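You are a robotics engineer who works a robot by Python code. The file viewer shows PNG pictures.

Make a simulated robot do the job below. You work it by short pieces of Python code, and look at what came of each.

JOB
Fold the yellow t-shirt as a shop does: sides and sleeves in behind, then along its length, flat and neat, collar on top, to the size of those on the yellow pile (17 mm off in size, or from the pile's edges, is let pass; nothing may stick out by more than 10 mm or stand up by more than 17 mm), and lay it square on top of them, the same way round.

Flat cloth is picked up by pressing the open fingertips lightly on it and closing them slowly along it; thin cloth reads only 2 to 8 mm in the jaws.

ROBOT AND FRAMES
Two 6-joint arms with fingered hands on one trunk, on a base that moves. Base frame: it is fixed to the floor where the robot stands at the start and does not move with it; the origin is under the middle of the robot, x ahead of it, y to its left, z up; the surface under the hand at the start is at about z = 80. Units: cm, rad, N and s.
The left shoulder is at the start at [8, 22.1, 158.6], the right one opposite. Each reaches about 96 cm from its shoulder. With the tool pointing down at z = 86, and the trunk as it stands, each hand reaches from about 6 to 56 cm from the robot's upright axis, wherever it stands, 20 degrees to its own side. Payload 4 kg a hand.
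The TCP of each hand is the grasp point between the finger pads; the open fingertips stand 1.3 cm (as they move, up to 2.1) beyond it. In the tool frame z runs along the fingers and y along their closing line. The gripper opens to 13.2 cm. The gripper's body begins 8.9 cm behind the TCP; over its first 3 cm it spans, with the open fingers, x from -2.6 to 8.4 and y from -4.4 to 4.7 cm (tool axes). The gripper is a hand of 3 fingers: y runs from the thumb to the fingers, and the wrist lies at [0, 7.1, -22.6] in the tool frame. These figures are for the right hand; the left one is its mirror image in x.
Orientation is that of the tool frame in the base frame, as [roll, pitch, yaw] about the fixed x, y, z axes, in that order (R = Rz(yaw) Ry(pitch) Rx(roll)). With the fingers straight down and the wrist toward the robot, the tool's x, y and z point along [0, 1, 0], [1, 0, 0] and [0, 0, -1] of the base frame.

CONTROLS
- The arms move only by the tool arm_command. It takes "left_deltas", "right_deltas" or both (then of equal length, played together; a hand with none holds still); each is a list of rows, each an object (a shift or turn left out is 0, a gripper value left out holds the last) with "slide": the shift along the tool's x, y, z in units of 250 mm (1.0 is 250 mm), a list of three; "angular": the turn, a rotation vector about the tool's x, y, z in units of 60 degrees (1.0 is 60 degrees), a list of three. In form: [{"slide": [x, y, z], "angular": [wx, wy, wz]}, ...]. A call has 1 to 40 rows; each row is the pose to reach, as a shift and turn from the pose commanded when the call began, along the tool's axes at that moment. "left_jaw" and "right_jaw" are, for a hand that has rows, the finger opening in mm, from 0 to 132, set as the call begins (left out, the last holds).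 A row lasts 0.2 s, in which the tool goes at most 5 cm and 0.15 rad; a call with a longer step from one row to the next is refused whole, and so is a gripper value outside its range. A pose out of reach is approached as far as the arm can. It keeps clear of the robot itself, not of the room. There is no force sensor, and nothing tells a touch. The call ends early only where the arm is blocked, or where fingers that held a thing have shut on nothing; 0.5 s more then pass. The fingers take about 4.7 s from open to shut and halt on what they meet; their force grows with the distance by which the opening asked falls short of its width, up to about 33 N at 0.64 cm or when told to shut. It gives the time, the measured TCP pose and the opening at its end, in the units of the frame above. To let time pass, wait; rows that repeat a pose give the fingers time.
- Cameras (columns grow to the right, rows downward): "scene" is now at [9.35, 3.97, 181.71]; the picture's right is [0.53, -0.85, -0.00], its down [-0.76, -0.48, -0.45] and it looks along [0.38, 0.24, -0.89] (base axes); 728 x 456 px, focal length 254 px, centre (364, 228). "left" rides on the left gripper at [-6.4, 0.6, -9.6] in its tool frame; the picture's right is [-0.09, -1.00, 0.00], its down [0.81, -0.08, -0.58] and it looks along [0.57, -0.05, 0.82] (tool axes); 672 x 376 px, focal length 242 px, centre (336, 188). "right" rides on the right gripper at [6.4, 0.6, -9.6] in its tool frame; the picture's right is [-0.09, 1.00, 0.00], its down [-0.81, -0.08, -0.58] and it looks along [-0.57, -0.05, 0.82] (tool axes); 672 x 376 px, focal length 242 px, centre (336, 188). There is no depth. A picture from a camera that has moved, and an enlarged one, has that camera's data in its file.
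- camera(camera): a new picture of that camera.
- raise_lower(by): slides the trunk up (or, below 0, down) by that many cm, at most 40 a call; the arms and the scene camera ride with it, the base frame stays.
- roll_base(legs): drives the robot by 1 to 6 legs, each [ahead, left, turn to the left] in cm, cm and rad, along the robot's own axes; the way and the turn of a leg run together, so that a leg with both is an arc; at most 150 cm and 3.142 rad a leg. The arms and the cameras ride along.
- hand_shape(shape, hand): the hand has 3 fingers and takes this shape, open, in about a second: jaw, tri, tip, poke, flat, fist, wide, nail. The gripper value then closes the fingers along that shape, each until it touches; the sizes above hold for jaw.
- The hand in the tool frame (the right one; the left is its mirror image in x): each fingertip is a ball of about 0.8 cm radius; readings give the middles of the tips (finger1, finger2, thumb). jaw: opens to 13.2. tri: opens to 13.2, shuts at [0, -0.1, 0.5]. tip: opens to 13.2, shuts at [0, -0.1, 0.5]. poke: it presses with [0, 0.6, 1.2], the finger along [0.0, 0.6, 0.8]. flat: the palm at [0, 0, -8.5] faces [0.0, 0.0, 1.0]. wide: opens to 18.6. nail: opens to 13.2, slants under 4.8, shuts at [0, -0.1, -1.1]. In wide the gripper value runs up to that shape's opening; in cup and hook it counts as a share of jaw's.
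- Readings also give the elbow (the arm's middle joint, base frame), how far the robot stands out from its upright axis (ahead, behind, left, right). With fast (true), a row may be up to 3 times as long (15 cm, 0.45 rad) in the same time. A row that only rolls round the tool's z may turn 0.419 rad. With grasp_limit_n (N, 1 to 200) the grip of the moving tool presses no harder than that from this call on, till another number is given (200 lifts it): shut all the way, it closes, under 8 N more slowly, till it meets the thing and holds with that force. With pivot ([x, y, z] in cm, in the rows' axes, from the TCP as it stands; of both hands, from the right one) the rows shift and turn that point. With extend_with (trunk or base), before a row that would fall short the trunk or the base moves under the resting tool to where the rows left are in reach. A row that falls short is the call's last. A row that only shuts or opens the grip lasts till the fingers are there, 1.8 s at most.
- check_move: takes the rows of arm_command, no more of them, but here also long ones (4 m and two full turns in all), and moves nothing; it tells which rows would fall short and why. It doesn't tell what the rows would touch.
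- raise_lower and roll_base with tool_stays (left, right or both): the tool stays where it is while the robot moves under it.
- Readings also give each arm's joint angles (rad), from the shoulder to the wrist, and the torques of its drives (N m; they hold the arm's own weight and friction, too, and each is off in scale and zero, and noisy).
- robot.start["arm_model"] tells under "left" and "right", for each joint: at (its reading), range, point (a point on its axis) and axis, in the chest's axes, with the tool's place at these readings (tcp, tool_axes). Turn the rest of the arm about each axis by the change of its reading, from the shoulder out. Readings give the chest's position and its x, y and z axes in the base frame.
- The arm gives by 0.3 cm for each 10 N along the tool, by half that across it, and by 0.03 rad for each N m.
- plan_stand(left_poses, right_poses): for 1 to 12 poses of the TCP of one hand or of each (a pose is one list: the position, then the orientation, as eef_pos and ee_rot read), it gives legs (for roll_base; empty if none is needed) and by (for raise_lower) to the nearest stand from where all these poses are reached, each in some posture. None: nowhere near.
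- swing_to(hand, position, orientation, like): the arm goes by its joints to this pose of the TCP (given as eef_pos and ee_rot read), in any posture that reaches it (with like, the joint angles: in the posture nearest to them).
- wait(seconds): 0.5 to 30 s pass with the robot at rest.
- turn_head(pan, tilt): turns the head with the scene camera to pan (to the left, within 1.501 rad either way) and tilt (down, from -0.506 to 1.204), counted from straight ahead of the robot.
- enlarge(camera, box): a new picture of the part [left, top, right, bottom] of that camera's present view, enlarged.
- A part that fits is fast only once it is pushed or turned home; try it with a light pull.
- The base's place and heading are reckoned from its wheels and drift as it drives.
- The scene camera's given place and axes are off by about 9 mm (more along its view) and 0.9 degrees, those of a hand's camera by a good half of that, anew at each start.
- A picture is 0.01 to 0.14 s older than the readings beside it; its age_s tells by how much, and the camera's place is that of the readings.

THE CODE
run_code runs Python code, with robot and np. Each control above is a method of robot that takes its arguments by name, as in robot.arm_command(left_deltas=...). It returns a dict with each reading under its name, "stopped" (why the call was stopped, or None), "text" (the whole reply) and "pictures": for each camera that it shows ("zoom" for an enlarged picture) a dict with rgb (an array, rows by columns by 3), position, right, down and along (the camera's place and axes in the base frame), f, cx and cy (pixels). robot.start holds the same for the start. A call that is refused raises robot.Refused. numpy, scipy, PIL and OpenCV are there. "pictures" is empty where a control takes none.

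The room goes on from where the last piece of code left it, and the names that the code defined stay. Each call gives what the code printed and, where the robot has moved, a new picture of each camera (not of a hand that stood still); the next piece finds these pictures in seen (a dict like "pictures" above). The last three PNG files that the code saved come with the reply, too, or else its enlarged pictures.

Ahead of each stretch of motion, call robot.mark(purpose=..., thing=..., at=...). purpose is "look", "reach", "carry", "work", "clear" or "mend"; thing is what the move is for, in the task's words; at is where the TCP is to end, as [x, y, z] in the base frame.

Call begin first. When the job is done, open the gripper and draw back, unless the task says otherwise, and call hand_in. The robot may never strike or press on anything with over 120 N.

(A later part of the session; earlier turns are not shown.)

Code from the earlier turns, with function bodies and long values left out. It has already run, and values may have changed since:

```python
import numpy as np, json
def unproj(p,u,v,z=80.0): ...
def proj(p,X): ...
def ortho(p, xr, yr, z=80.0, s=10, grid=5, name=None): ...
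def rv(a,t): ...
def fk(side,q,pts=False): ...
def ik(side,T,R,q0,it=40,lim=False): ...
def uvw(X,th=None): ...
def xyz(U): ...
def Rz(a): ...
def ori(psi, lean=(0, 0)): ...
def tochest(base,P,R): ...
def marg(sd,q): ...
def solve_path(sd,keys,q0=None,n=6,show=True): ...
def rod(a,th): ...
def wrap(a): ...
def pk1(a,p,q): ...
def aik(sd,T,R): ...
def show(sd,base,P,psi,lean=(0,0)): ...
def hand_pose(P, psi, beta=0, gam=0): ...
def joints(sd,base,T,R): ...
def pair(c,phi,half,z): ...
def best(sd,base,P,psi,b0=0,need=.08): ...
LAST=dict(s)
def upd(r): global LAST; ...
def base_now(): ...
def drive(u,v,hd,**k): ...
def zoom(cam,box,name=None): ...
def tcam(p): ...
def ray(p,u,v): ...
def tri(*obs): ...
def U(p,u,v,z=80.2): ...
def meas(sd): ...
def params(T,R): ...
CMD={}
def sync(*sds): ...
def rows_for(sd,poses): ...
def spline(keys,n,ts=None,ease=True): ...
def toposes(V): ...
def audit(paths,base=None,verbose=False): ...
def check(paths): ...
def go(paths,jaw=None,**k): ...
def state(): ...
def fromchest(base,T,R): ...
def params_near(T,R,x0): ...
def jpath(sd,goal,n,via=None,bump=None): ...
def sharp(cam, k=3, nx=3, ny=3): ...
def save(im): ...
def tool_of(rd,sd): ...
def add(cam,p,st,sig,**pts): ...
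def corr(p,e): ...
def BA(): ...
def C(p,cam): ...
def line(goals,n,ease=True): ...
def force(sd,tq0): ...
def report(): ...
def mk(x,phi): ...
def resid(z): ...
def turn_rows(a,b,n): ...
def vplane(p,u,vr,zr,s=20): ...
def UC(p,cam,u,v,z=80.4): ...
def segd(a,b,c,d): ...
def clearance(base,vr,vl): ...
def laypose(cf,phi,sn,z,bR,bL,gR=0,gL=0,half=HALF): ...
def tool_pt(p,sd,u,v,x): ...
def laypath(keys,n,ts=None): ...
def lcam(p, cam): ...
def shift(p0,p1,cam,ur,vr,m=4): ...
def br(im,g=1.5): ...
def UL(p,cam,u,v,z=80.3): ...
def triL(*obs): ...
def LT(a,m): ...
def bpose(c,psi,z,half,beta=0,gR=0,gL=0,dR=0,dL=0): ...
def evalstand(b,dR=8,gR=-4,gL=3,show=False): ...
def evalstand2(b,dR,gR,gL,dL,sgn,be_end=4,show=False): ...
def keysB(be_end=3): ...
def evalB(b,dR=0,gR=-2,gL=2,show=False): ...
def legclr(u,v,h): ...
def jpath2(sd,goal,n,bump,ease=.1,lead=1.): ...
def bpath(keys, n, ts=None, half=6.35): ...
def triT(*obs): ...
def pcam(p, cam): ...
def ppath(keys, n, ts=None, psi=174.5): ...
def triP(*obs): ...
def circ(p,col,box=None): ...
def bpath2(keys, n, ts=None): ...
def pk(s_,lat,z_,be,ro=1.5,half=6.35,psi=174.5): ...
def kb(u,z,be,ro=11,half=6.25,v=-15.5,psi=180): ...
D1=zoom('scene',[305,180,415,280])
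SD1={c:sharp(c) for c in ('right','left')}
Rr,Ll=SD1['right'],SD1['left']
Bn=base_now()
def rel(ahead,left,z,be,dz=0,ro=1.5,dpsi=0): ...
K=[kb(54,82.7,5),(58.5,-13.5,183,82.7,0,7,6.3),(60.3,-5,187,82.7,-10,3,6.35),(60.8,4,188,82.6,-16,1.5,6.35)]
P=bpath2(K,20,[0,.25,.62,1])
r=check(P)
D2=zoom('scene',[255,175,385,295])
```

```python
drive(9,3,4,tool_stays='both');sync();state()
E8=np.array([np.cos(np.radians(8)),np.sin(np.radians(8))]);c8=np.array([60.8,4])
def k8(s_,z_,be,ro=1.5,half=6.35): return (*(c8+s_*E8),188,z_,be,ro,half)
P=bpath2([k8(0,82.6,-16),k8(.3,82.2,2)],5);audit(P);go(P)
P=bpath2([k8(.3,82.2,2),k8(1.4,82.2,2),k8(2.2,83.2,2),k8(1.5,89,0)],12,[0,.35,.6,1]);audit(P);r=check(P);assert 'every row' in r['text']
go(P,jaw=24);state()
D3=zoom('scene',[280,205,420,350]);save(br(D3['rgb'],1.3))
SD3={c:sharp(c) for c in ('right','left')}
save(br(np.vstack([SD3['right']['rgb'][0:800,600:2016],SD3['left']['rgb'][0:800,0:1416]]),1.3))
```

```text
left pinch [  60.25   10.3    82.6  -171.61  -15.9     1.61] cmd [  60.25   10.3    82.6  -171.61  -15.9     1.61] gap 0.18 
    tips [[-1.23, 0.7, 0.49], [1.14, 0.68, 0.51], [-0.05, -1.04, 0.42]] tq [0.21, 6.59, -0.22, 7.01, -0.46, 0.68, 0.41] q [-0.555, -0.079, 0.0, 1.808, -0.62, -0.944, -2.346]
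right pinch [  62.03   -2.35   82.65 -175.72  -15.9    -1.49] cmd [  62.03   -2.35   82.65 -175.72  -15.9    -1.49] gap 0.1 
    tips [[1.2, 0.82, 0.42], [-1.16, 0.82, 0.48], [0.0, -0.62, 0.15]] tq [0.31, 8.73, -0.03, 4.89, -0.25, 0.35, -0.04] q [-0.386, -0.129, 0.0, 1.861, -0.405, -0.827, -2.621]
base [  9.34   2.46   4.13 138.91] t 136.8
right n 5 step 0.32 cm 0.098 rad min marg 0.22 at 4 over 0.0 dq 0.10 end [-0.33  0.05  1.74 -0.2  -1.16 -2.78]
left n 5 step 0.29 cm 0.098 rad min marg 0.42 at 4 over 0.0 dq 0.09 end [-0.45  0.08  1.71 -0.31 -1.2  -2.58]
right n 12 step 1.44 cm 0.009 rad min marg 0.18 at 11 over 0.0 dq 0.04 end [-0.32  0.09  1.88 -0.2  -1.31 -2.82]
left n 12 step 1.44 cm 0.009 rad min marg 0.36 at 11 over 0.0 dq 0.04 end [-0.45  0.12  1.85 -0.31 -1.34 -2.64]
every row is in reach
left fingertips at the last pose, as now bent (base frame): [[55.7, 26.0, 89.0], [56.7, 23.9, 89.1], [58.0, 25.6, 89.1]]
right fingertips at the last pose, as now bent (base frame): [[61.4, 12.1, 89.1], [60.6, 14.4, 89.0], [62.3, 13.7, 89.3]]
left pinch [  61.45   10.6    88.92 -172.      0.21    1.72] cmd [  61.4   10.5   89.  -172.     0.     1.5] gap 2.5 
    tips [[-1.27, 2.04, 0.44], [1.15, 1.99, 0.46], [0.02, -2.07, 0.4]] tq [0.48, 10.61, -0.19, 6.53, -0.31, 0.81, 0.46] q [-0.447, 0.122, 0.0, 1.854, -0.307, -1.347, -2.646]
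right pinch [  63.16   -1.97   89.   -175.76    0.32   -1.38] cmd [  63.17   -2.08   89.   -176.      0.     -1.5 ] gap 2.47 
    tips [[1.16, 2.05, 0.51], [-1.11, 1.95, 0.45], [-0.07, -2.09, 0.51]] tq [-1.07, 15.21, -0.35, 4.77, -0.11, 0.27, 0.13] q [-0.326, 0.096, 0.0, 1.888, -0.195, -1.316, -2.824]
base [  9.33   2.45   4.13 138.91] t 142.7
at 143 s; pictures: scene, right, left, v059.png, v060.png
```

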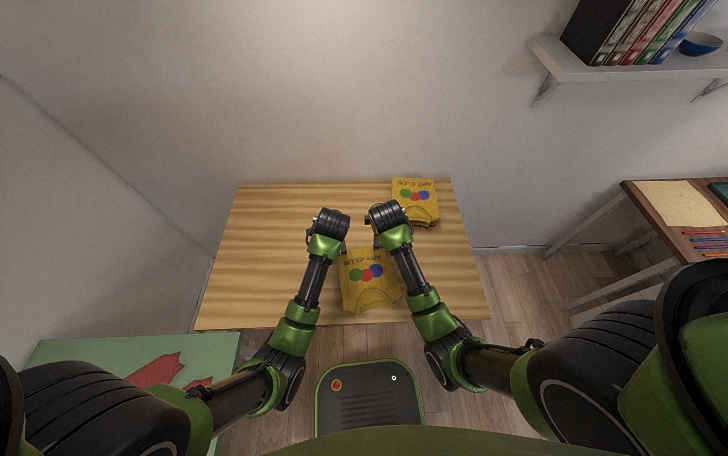

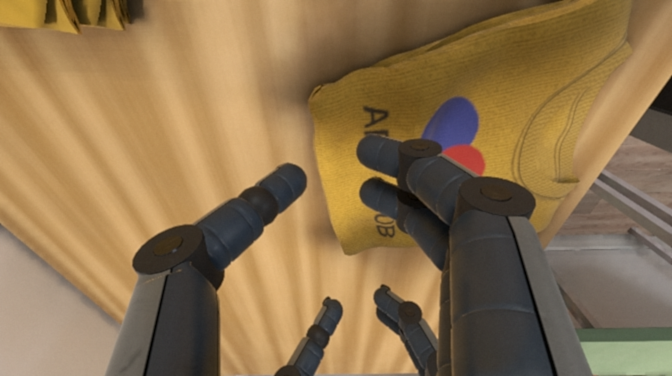

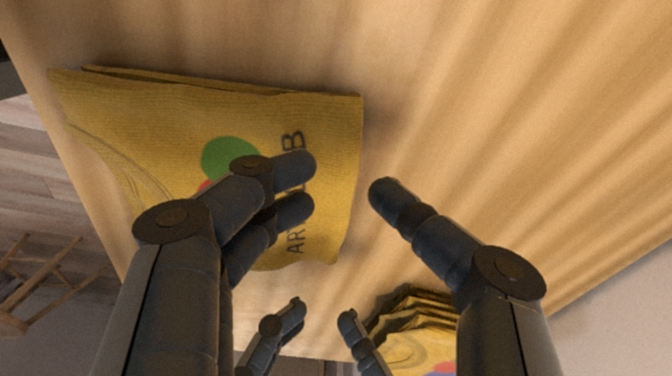

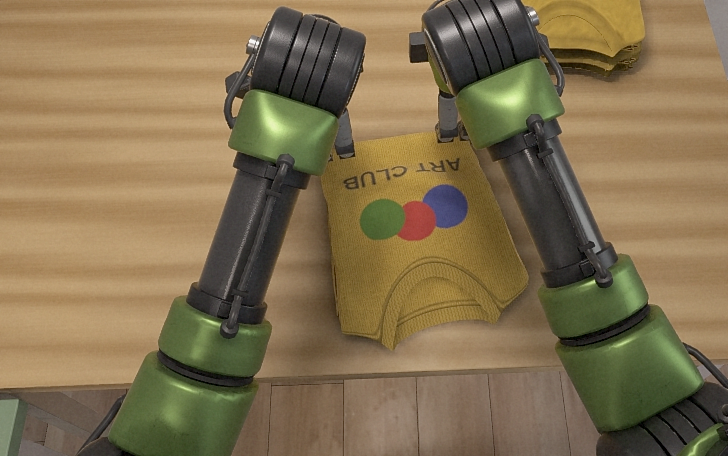

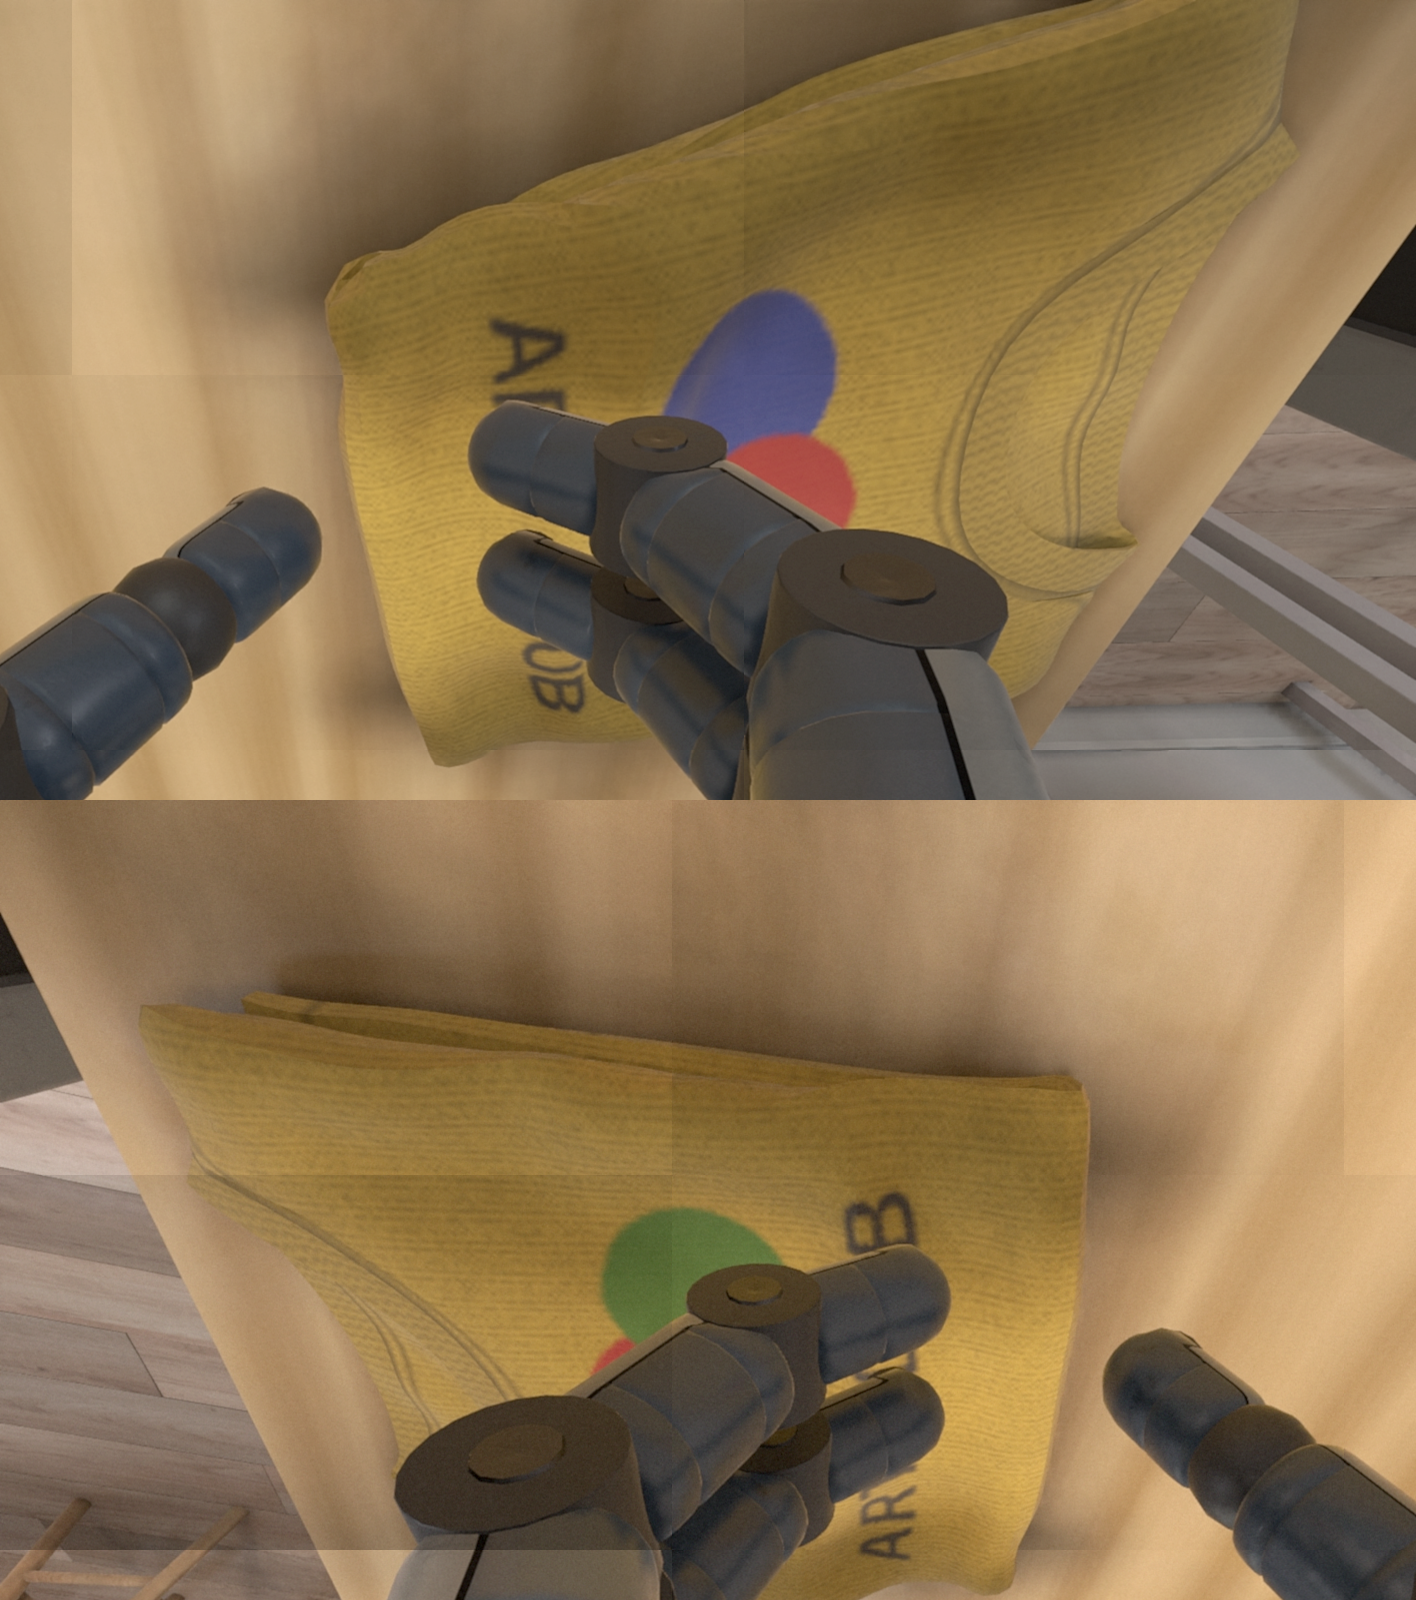

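```python
def fcam(p,cam,c=None,e=None):
    c=c8 if c is None else c;e=E8 if e is None else e
    q=C(p,cam);M=np.array([[e[0],e[1],0],[-e[1],e[0],0],[0,0,1]])
    q['position']=M@(q['position']-np.r_[c,0])
    for k in ('right','down','along'): q[k]=M@q[k]
    return q
def triF(*obs):
    A=np.zeros((3,3));b=np.zeros(3);rs=[ray(fcam(p,c),u,v) for p,c,u,v in obs]
    for o,d in rs:
        M=np.eye(3)-np.outer(d,d);A+=M;b+=M@o
    X=np.linalg.solve(A,b)
    return X,round(float(max(np.linalg.norm(np.cross(X-o,d)) for o,d in rs)),2)
def UF(p,cam,u,v,z): return unproj(fcam(p,cam),u,v,z)
Rr,Ll=SD3['right'],SD3['left']
D3b=zoom('scene',[332,245,410,322])
print('shoulder L',triF((D3,'scene',342,333),(Ll,'left',141,208)))
print('hem L',UF(Ll,'left',245,195,80.5))
print('shoulder R',triF((D3,'scene',528,281),(Rr,'right',1897,0)))
print('tip L',triF((D3,'scene',389,351),(Rr,'right',1737,543)),triF((D3,'scene',389,351),(Ll,'left',190,378)))
print('tip R',triF((D3,'scene',494,321),(Rr,'right',1897,152)))
print('fold L',triF((Rr,'right',1043,766),(Ll,'left',1085,283)),'fold R',triF((Rr,'right',930,300),(Ll,'left',1005,790)))
print('table edge',UF(D3,'scene',300,376,80.15),UF(D3,'scene',520,366,80.15))
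save(br(np.hstack([ortho(fcam(p,c),(-26,6),(-14,14),z=81.5,s=20,grid=2) for p,c in ((Ll,'left'),(Rr,'right'),(D3b,'scene'))]),1.3))
```

```text
shoulder L (array([-17.59,   8.58,  81.54]), 0.08)
hem L [-16.22   8.88  80.5 ]
shoulder R (array([-15.83, -10.76,  82.58]), 0.27)
tip L (array([-20.  ,   3.91,  80.54]), 0.23) (array([-19.87,   4.13,  80.54]), 0.03)
tip R (array([-18.86,  -7.13,  80.77]), 0.2)
fold L (array([ 2.64,  9.3 , 81.61]), 0.15) fold R (array([ 2.71, -8.19, 82.31]), 0.07)
table edge [-20.65  13.2   80.15] [-23.43  -8.58  80.15]
at 143 s; pictures: v061.png
```

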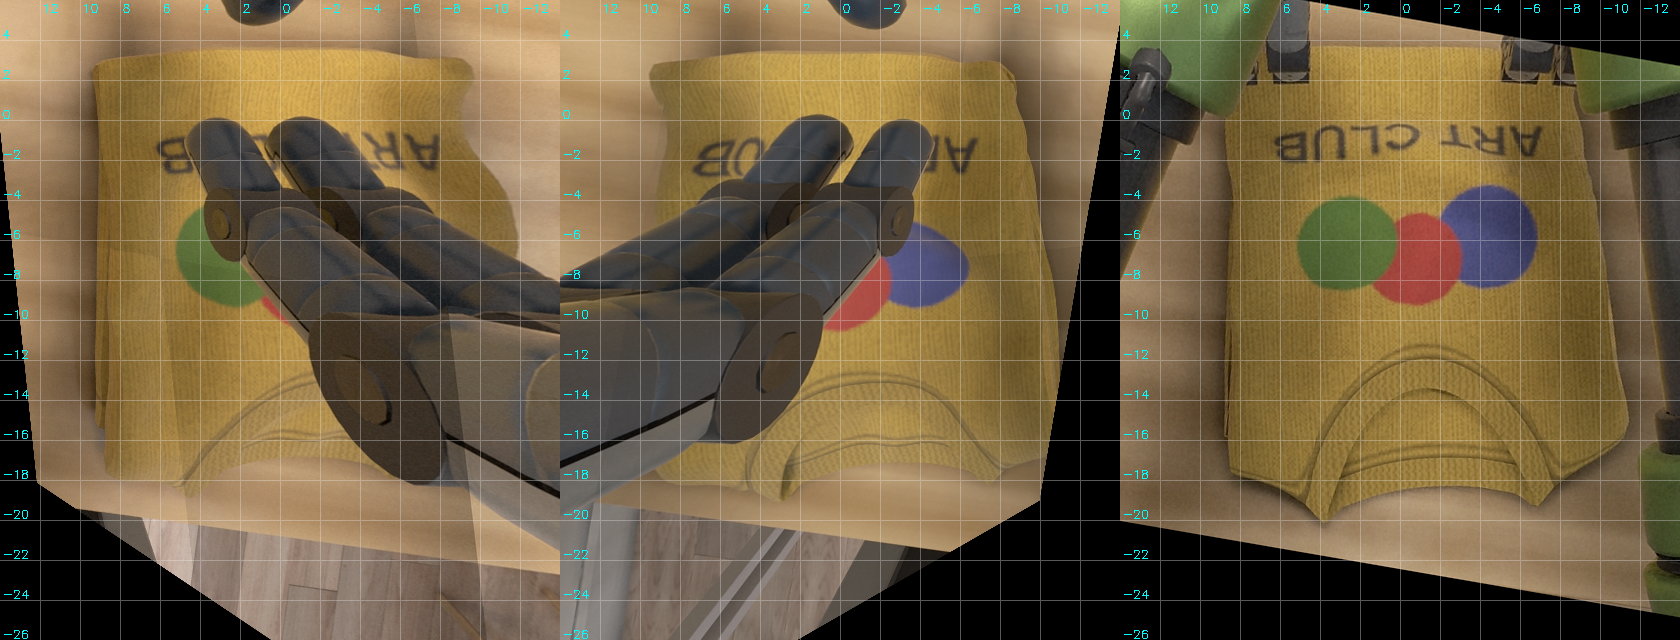

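```python
F2=np.array([-E8[1],E8[0]])
def FT(s_,lat): return c8+s_*E8+lat*F2
def hp(sd,s_,lat,z_,psi=193,be=0,ro=1.5): return [*FT(s_,lat),z_,psi-360 if sd=='left' else psi-4-360,be,ro if sd=='left' else -ro]
GA={'left':hp('left',-18.05,4.9,85.3),'right':hp('right',-17.15,-7.9,85.3)}
P={sd:spline([params(*CMD[sd]),(np.array(GA[sd])+params(*CMD[sd]))/2+[0,0,1.5,0,0,0],GA[sd]],11) for sd in GA};audit(P);r=check(P);assert 'every row' in r['text']
robot.mark(purpose='mend',thing='yellow t-shirt',at=[float(a) for a in xyz(GA['right'][:2]+[81.5])])
go(P,jaw=34);state()
SD4={c:sharp(c) for c in ('right','left')}
save(br(np.vstack([SD4['right']['rgb'][0:750,300:1500],SD4['left']['rgb'][0:750,500:1700]]),1.3))
save(br(np.hstack([ortho(fcam(SD4[c],c),(-26,6),(-14,14),z=80.5,s=20,grid=2) for c in ('left','right')]),1.3))
```

```text
left n 11 step 2.85 cm 0.013 rad min marg 0.37 at 0 over 0.0 dq 0.07 end [-0.88 -0.26  2.13 -0.57 -1.47 -2.16]
right n 11 step 2.72 cm 0.013 rad min marg 0.17 at 3 over 0.0 dq 0.07 end [-0.45 -0.43  2.26 -0.23 -1.17 -2.76]
every row is in reach
left fingertips at the last pose, as now bent (base frame): [[37.1, 16.7, 85.3], [38.2, 14.5, 85.3], [41.3, 17.5, 85.4]]
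right fingertips at the last pose, as now bent (base frame): [[43.7, 3.2, 85.3], [42.7, 5.4, 85.3], [47.0, 5.9, 85.4]]
left pinch [  42.23    6.42   85.26 -166.89    0.09    1.38] cmd [  42.24    6.34   85.3  -167.     -0.      1.5 ] gap 3.43 
    tips [[-1.23, 2.5, 0.47], [1.24, 2.43, 0.54], [-0.01, -2.59, 0.42]] tq [1.06, 3.64, -0.27, 6.73, -0.45, 0.49, 0.42] q [-0.873, -0.257, 0.0, 2.135, -0.574, -1.471, -2.166]
right pinch [  44.93   -6.08   85.31 -171.02   -0.09   -1.38] cmd [  44.92   -6.21   85.3  -171.     -0.     -1.5 ] gap 3.41 
    tips [[1.18, 2.44, 0.49], [-1.23, 2.47, 0.45], [0.02, -2.65, 0.49]] tq [0.2, 2.23, -0.25, 4.97, -0.04, 0.25, 0.04] q [-0.45, -0.429, 0.0, 2.262, -0.234, -1.171, -2.749]
base [  9.33   2.45   4.13 138.91] t 145.4
at 145 s; pictures: scene, right, left, v062.png, v063.png
```

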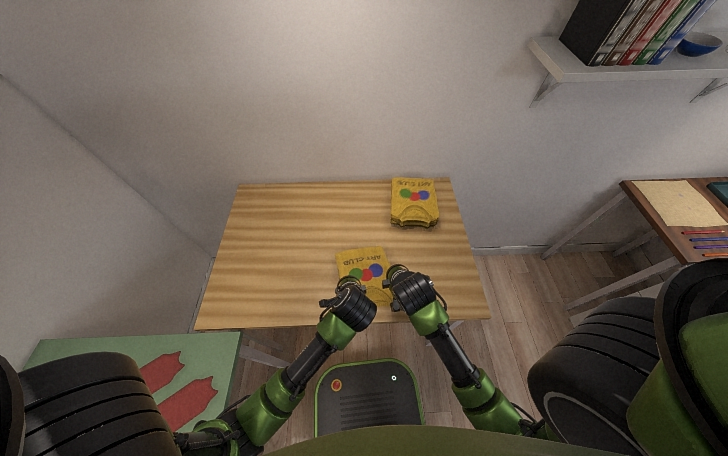

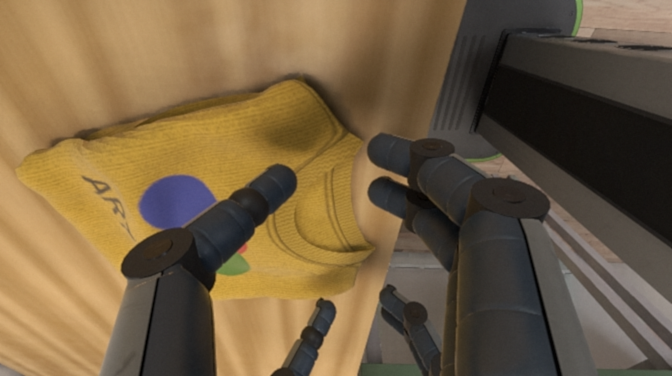

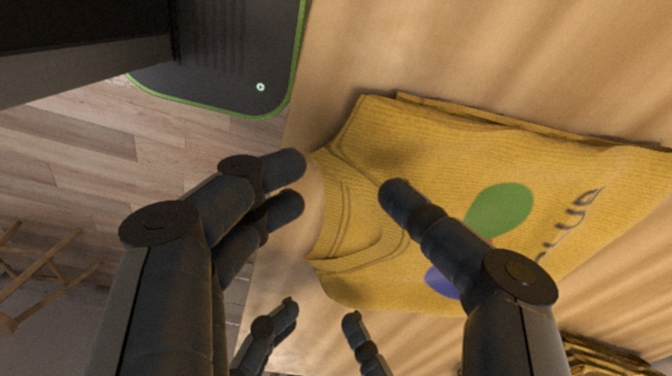

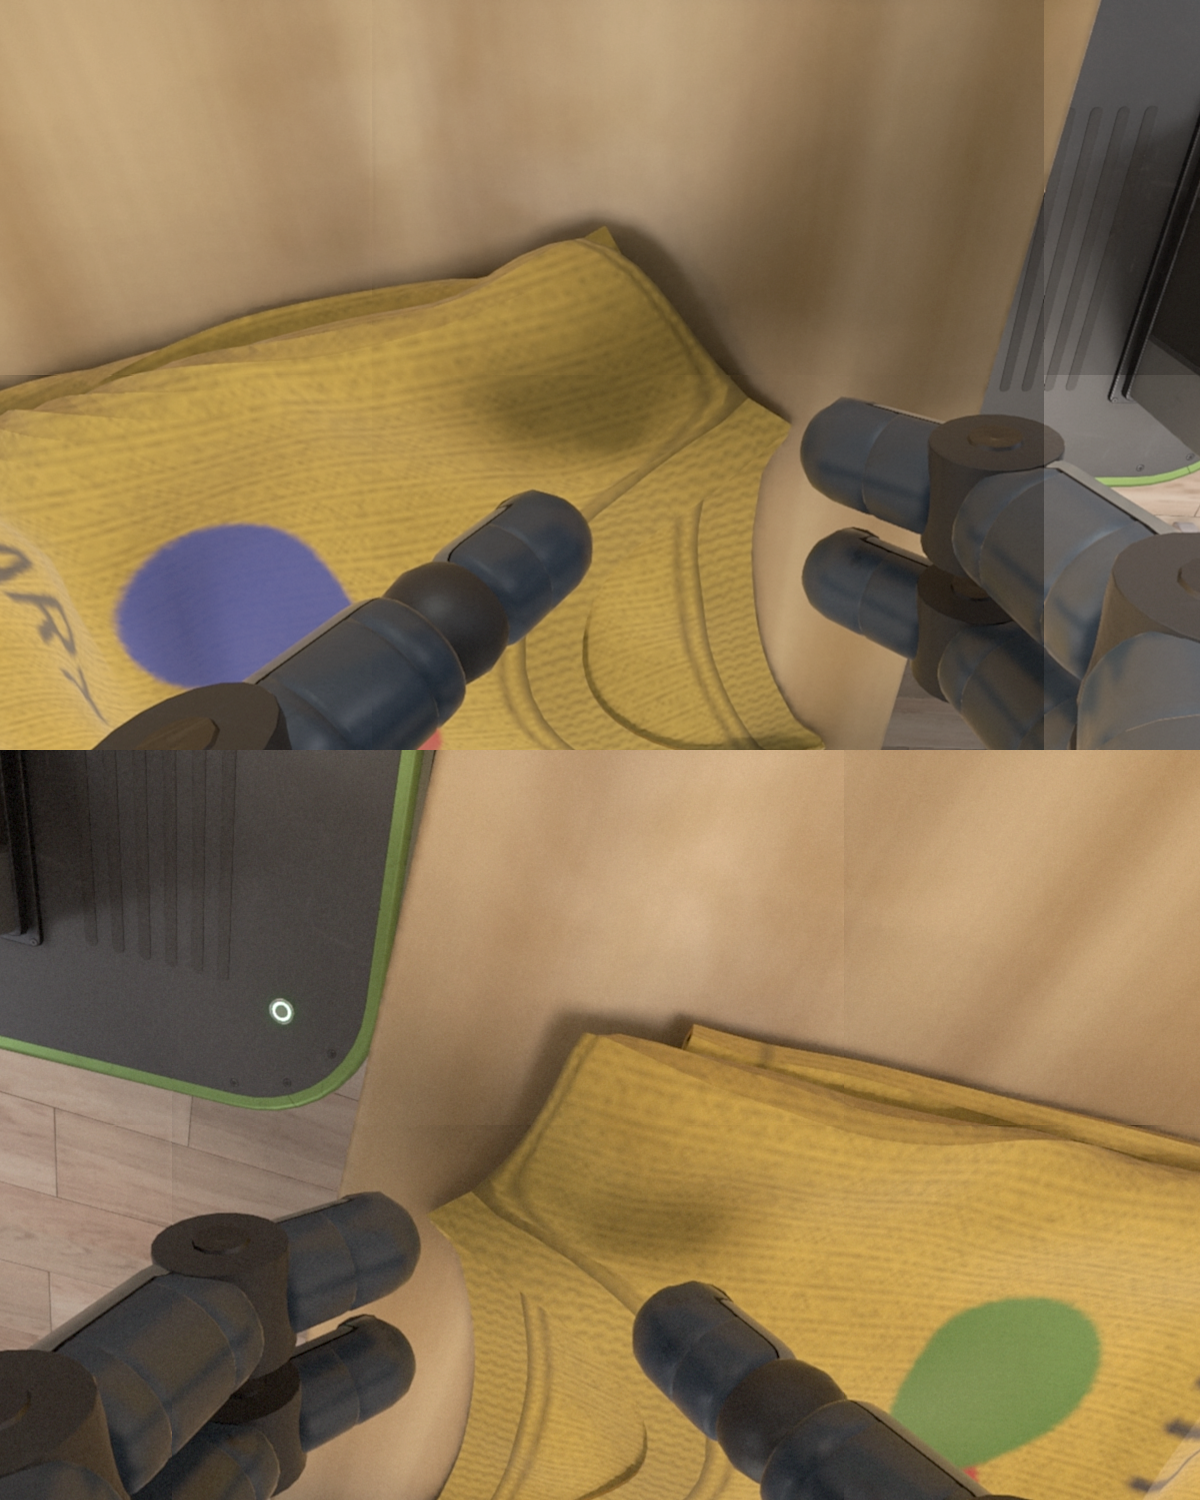

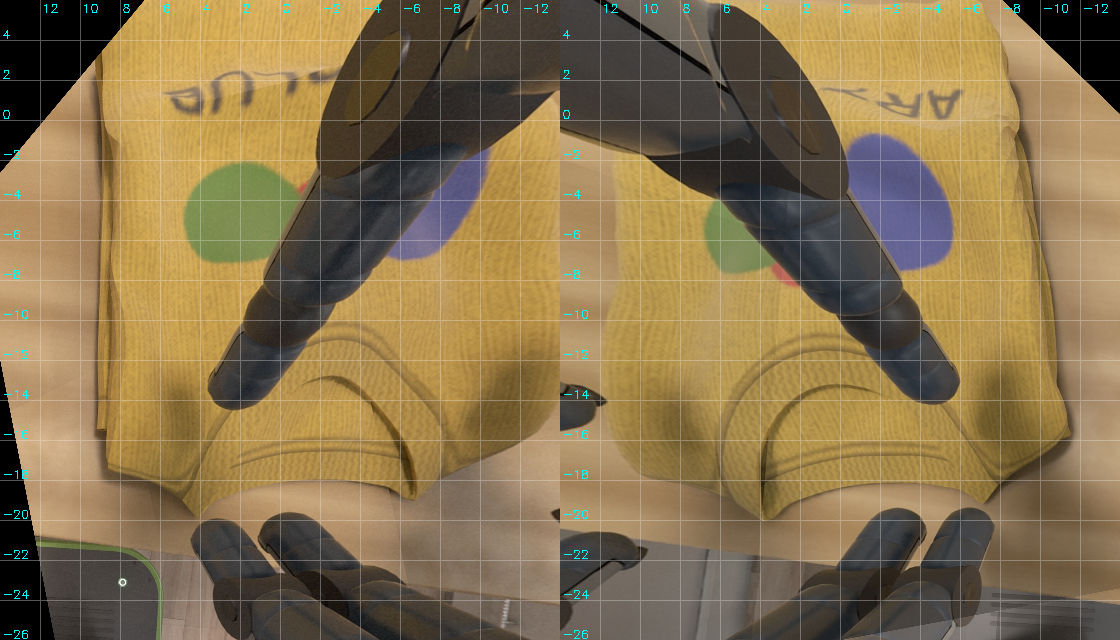

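```python
import inspect, time
state()
pS=sharp('scene');pL=sharp('left');pR=sharp('right')
print(save(br(pL['rgb'],1.2)),save(br(pR['rgb'],1.2)))
im=ortho(fcam(pS,'scene'),(-26,40),(-28,28),z=81.5,s=16,grid=5)
print(save(im));time.sleep(1)
```

```text
left pinch [  42.23    6.42   85.26 -166.89    0.09    1.38] cmd [  42.24    6.34   85.3  -167.     -0.      1.5 ] gap 3.43 
    tips [[-1.23, 2.5, 0.47], [1.24, 2.43, 0.54], [-0.01, -2.59, 0.42]] tq [1.06, 3.64, -0.27, 6.73, -0.45, 0.49, 0.42] q [-0.873, -0.257, 0.0, 2.135, -0.574, -1.471, -2.166]
right pinch [  44.93   -6.08   85.31 -171.02   -0.09   -1.38] cmd [  44.92   -6.21   85.3  -171.     -0.     -1.5 ] gap 3.41 
    tips [[1.18, 2.44, 0.49], [-1.23, 2.47, 0.45], [0.02, -2.65, 0.49]] tq [0.2, 2.23, -0.25, 4.97, -0.04, 0.25, 0.04] q [-0.45, -0.429, 0.0, 2.262, -0.234, -1.171, -2.749]
base [  9.33   2.45   4.13 138.91] t 145.4
v064.png v065.png
v066.png
at 145 s; pictures: v066.png
```

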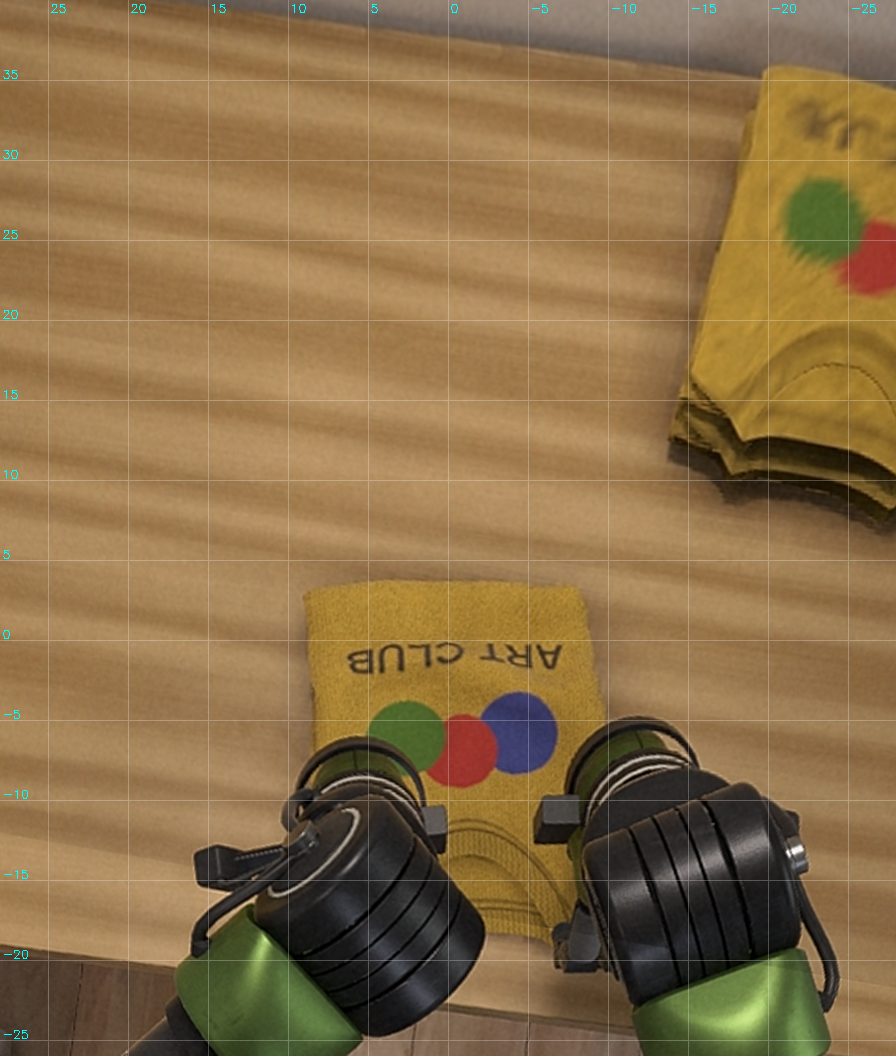

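View /workdir/runs/start0/v064.png

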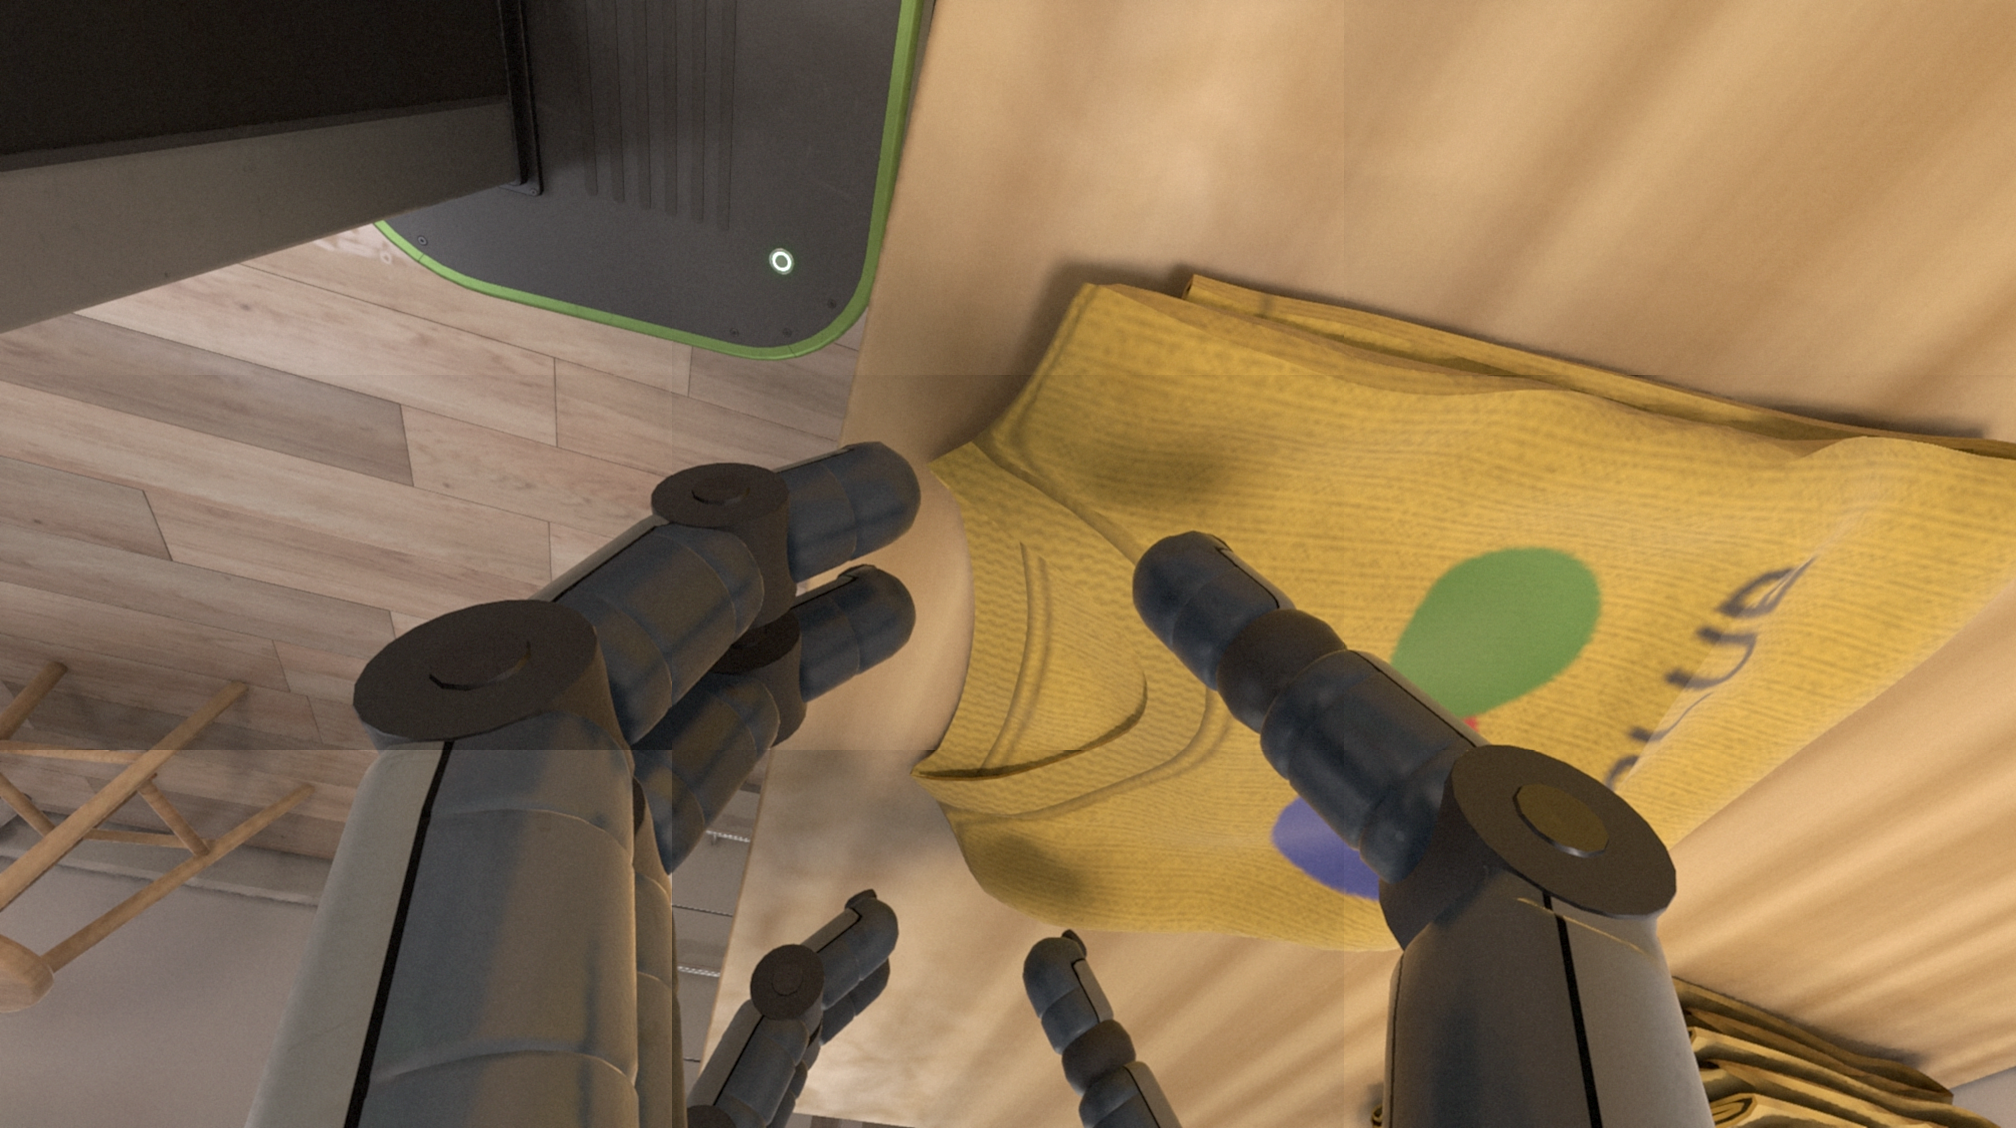

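View /workdir/runs/start0/v065.png

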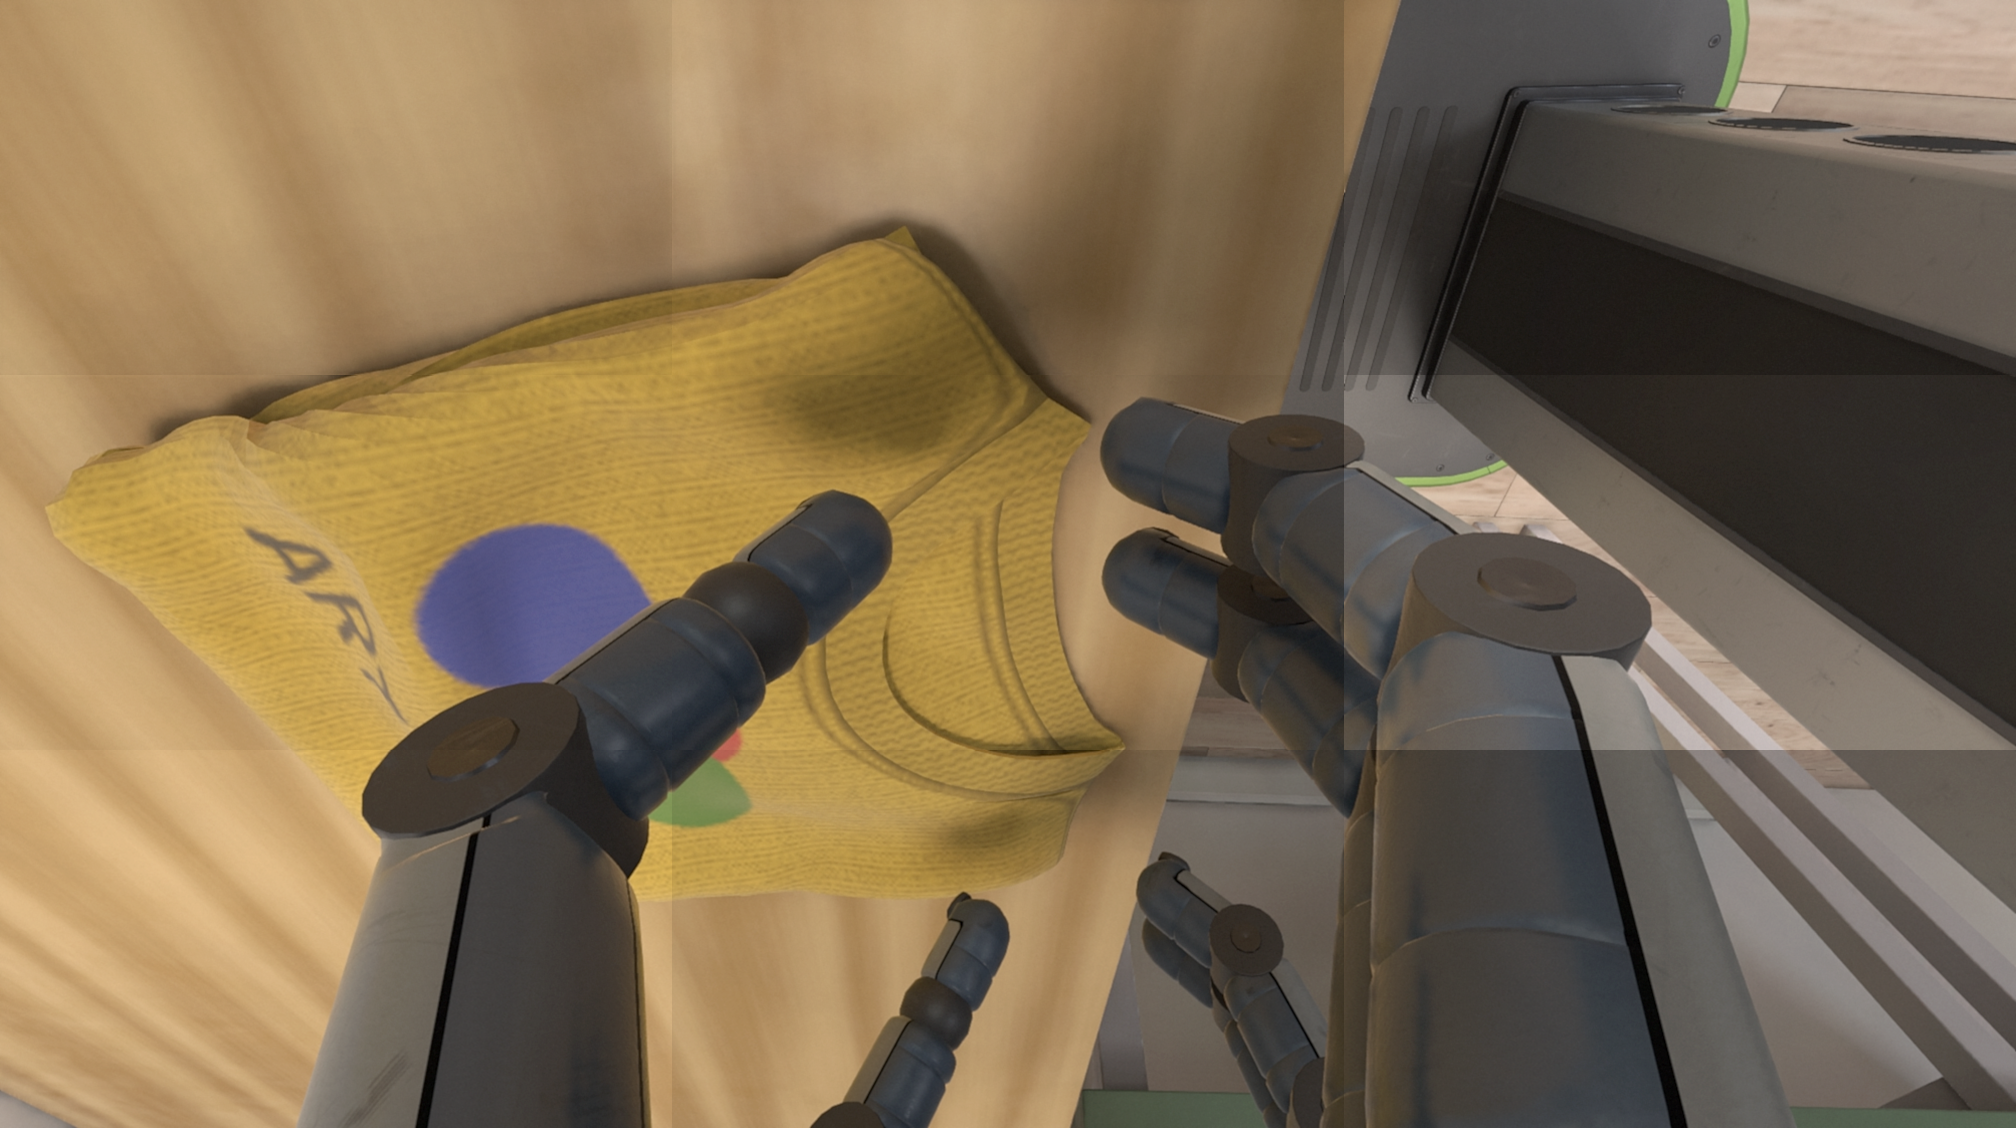

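```python
TQ0={sd:np.array(LAST[sd+'_joint torques']) for sd in ('left','right')}
GB={'left':hp('left',-18.1,4.9,81.25,be=-4),'right':hp('right',-17.45,-7.75,81.25,be=-4)}
P=line(GB,5);audit(P);r=check(P);assert 'every row' in r['text']
robot.mark(purpose='mend',thing='yellow t-shirt',at=[float(x) for x in xyz(GB['right'][:3])])
go(P);report()
pL=sharp('left');pR=sharp('right')
print(save(np.vstack([br(pL['rgb'],1.2)[200:950,500:1700],br(pR['rgb'],1.2)[150:900,400:1600]])));time.sleep(1)
```

```text
left n 5 step 1.27 cm 0.022 rad min marg 0.44 at 0 over 0.0 dq 0.04 end [-0.93 -0.3   2.03 -0.67 -1.35 -2.03]
right n 5 step 1.27 cm 0.022 rad min marg 0.26 at 0 over 0.0 dq 0.06 end [-0.49 -0.49  2.16 -0.31 -0.97 -2.65]
every row is in reach
left fingertips at the last pose, as now bent (base frame): [[36.6, 16.4, 81.0], [37.7, 14.3, 81.1], [41.6, 17.7, 81.5]]
right fingertips at the last pose, as now bent (base frame): [[42.9, 3.0, 81.0], [41.9, 5.2, 81.1], [47.1, 6.1, 81.5]]
right cmd z 81.25 z 81.35 F 2.2 gap 3.43 [[1.18, 2.44, 0.49], [-1.23, 2.47, 0.45], [0.02, -2.65, 0.49]] [-0.48, -1.17, -0.25, 4.2, -0.05, 0.25, 0.15]
left cmd z 81.25 z 81.36 F 4.5 gap 3.48 [[-1.23, 2.5, 0.47], [1.24, 2.43, 0.54], [-0.01, -2.59, 0.42]] [-0.4, 1.02, -0.15, 5.21, -0.08, 0.42, 0.51]
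v067.png
at 147 s; pictures: scene, right, left, v067.png
```

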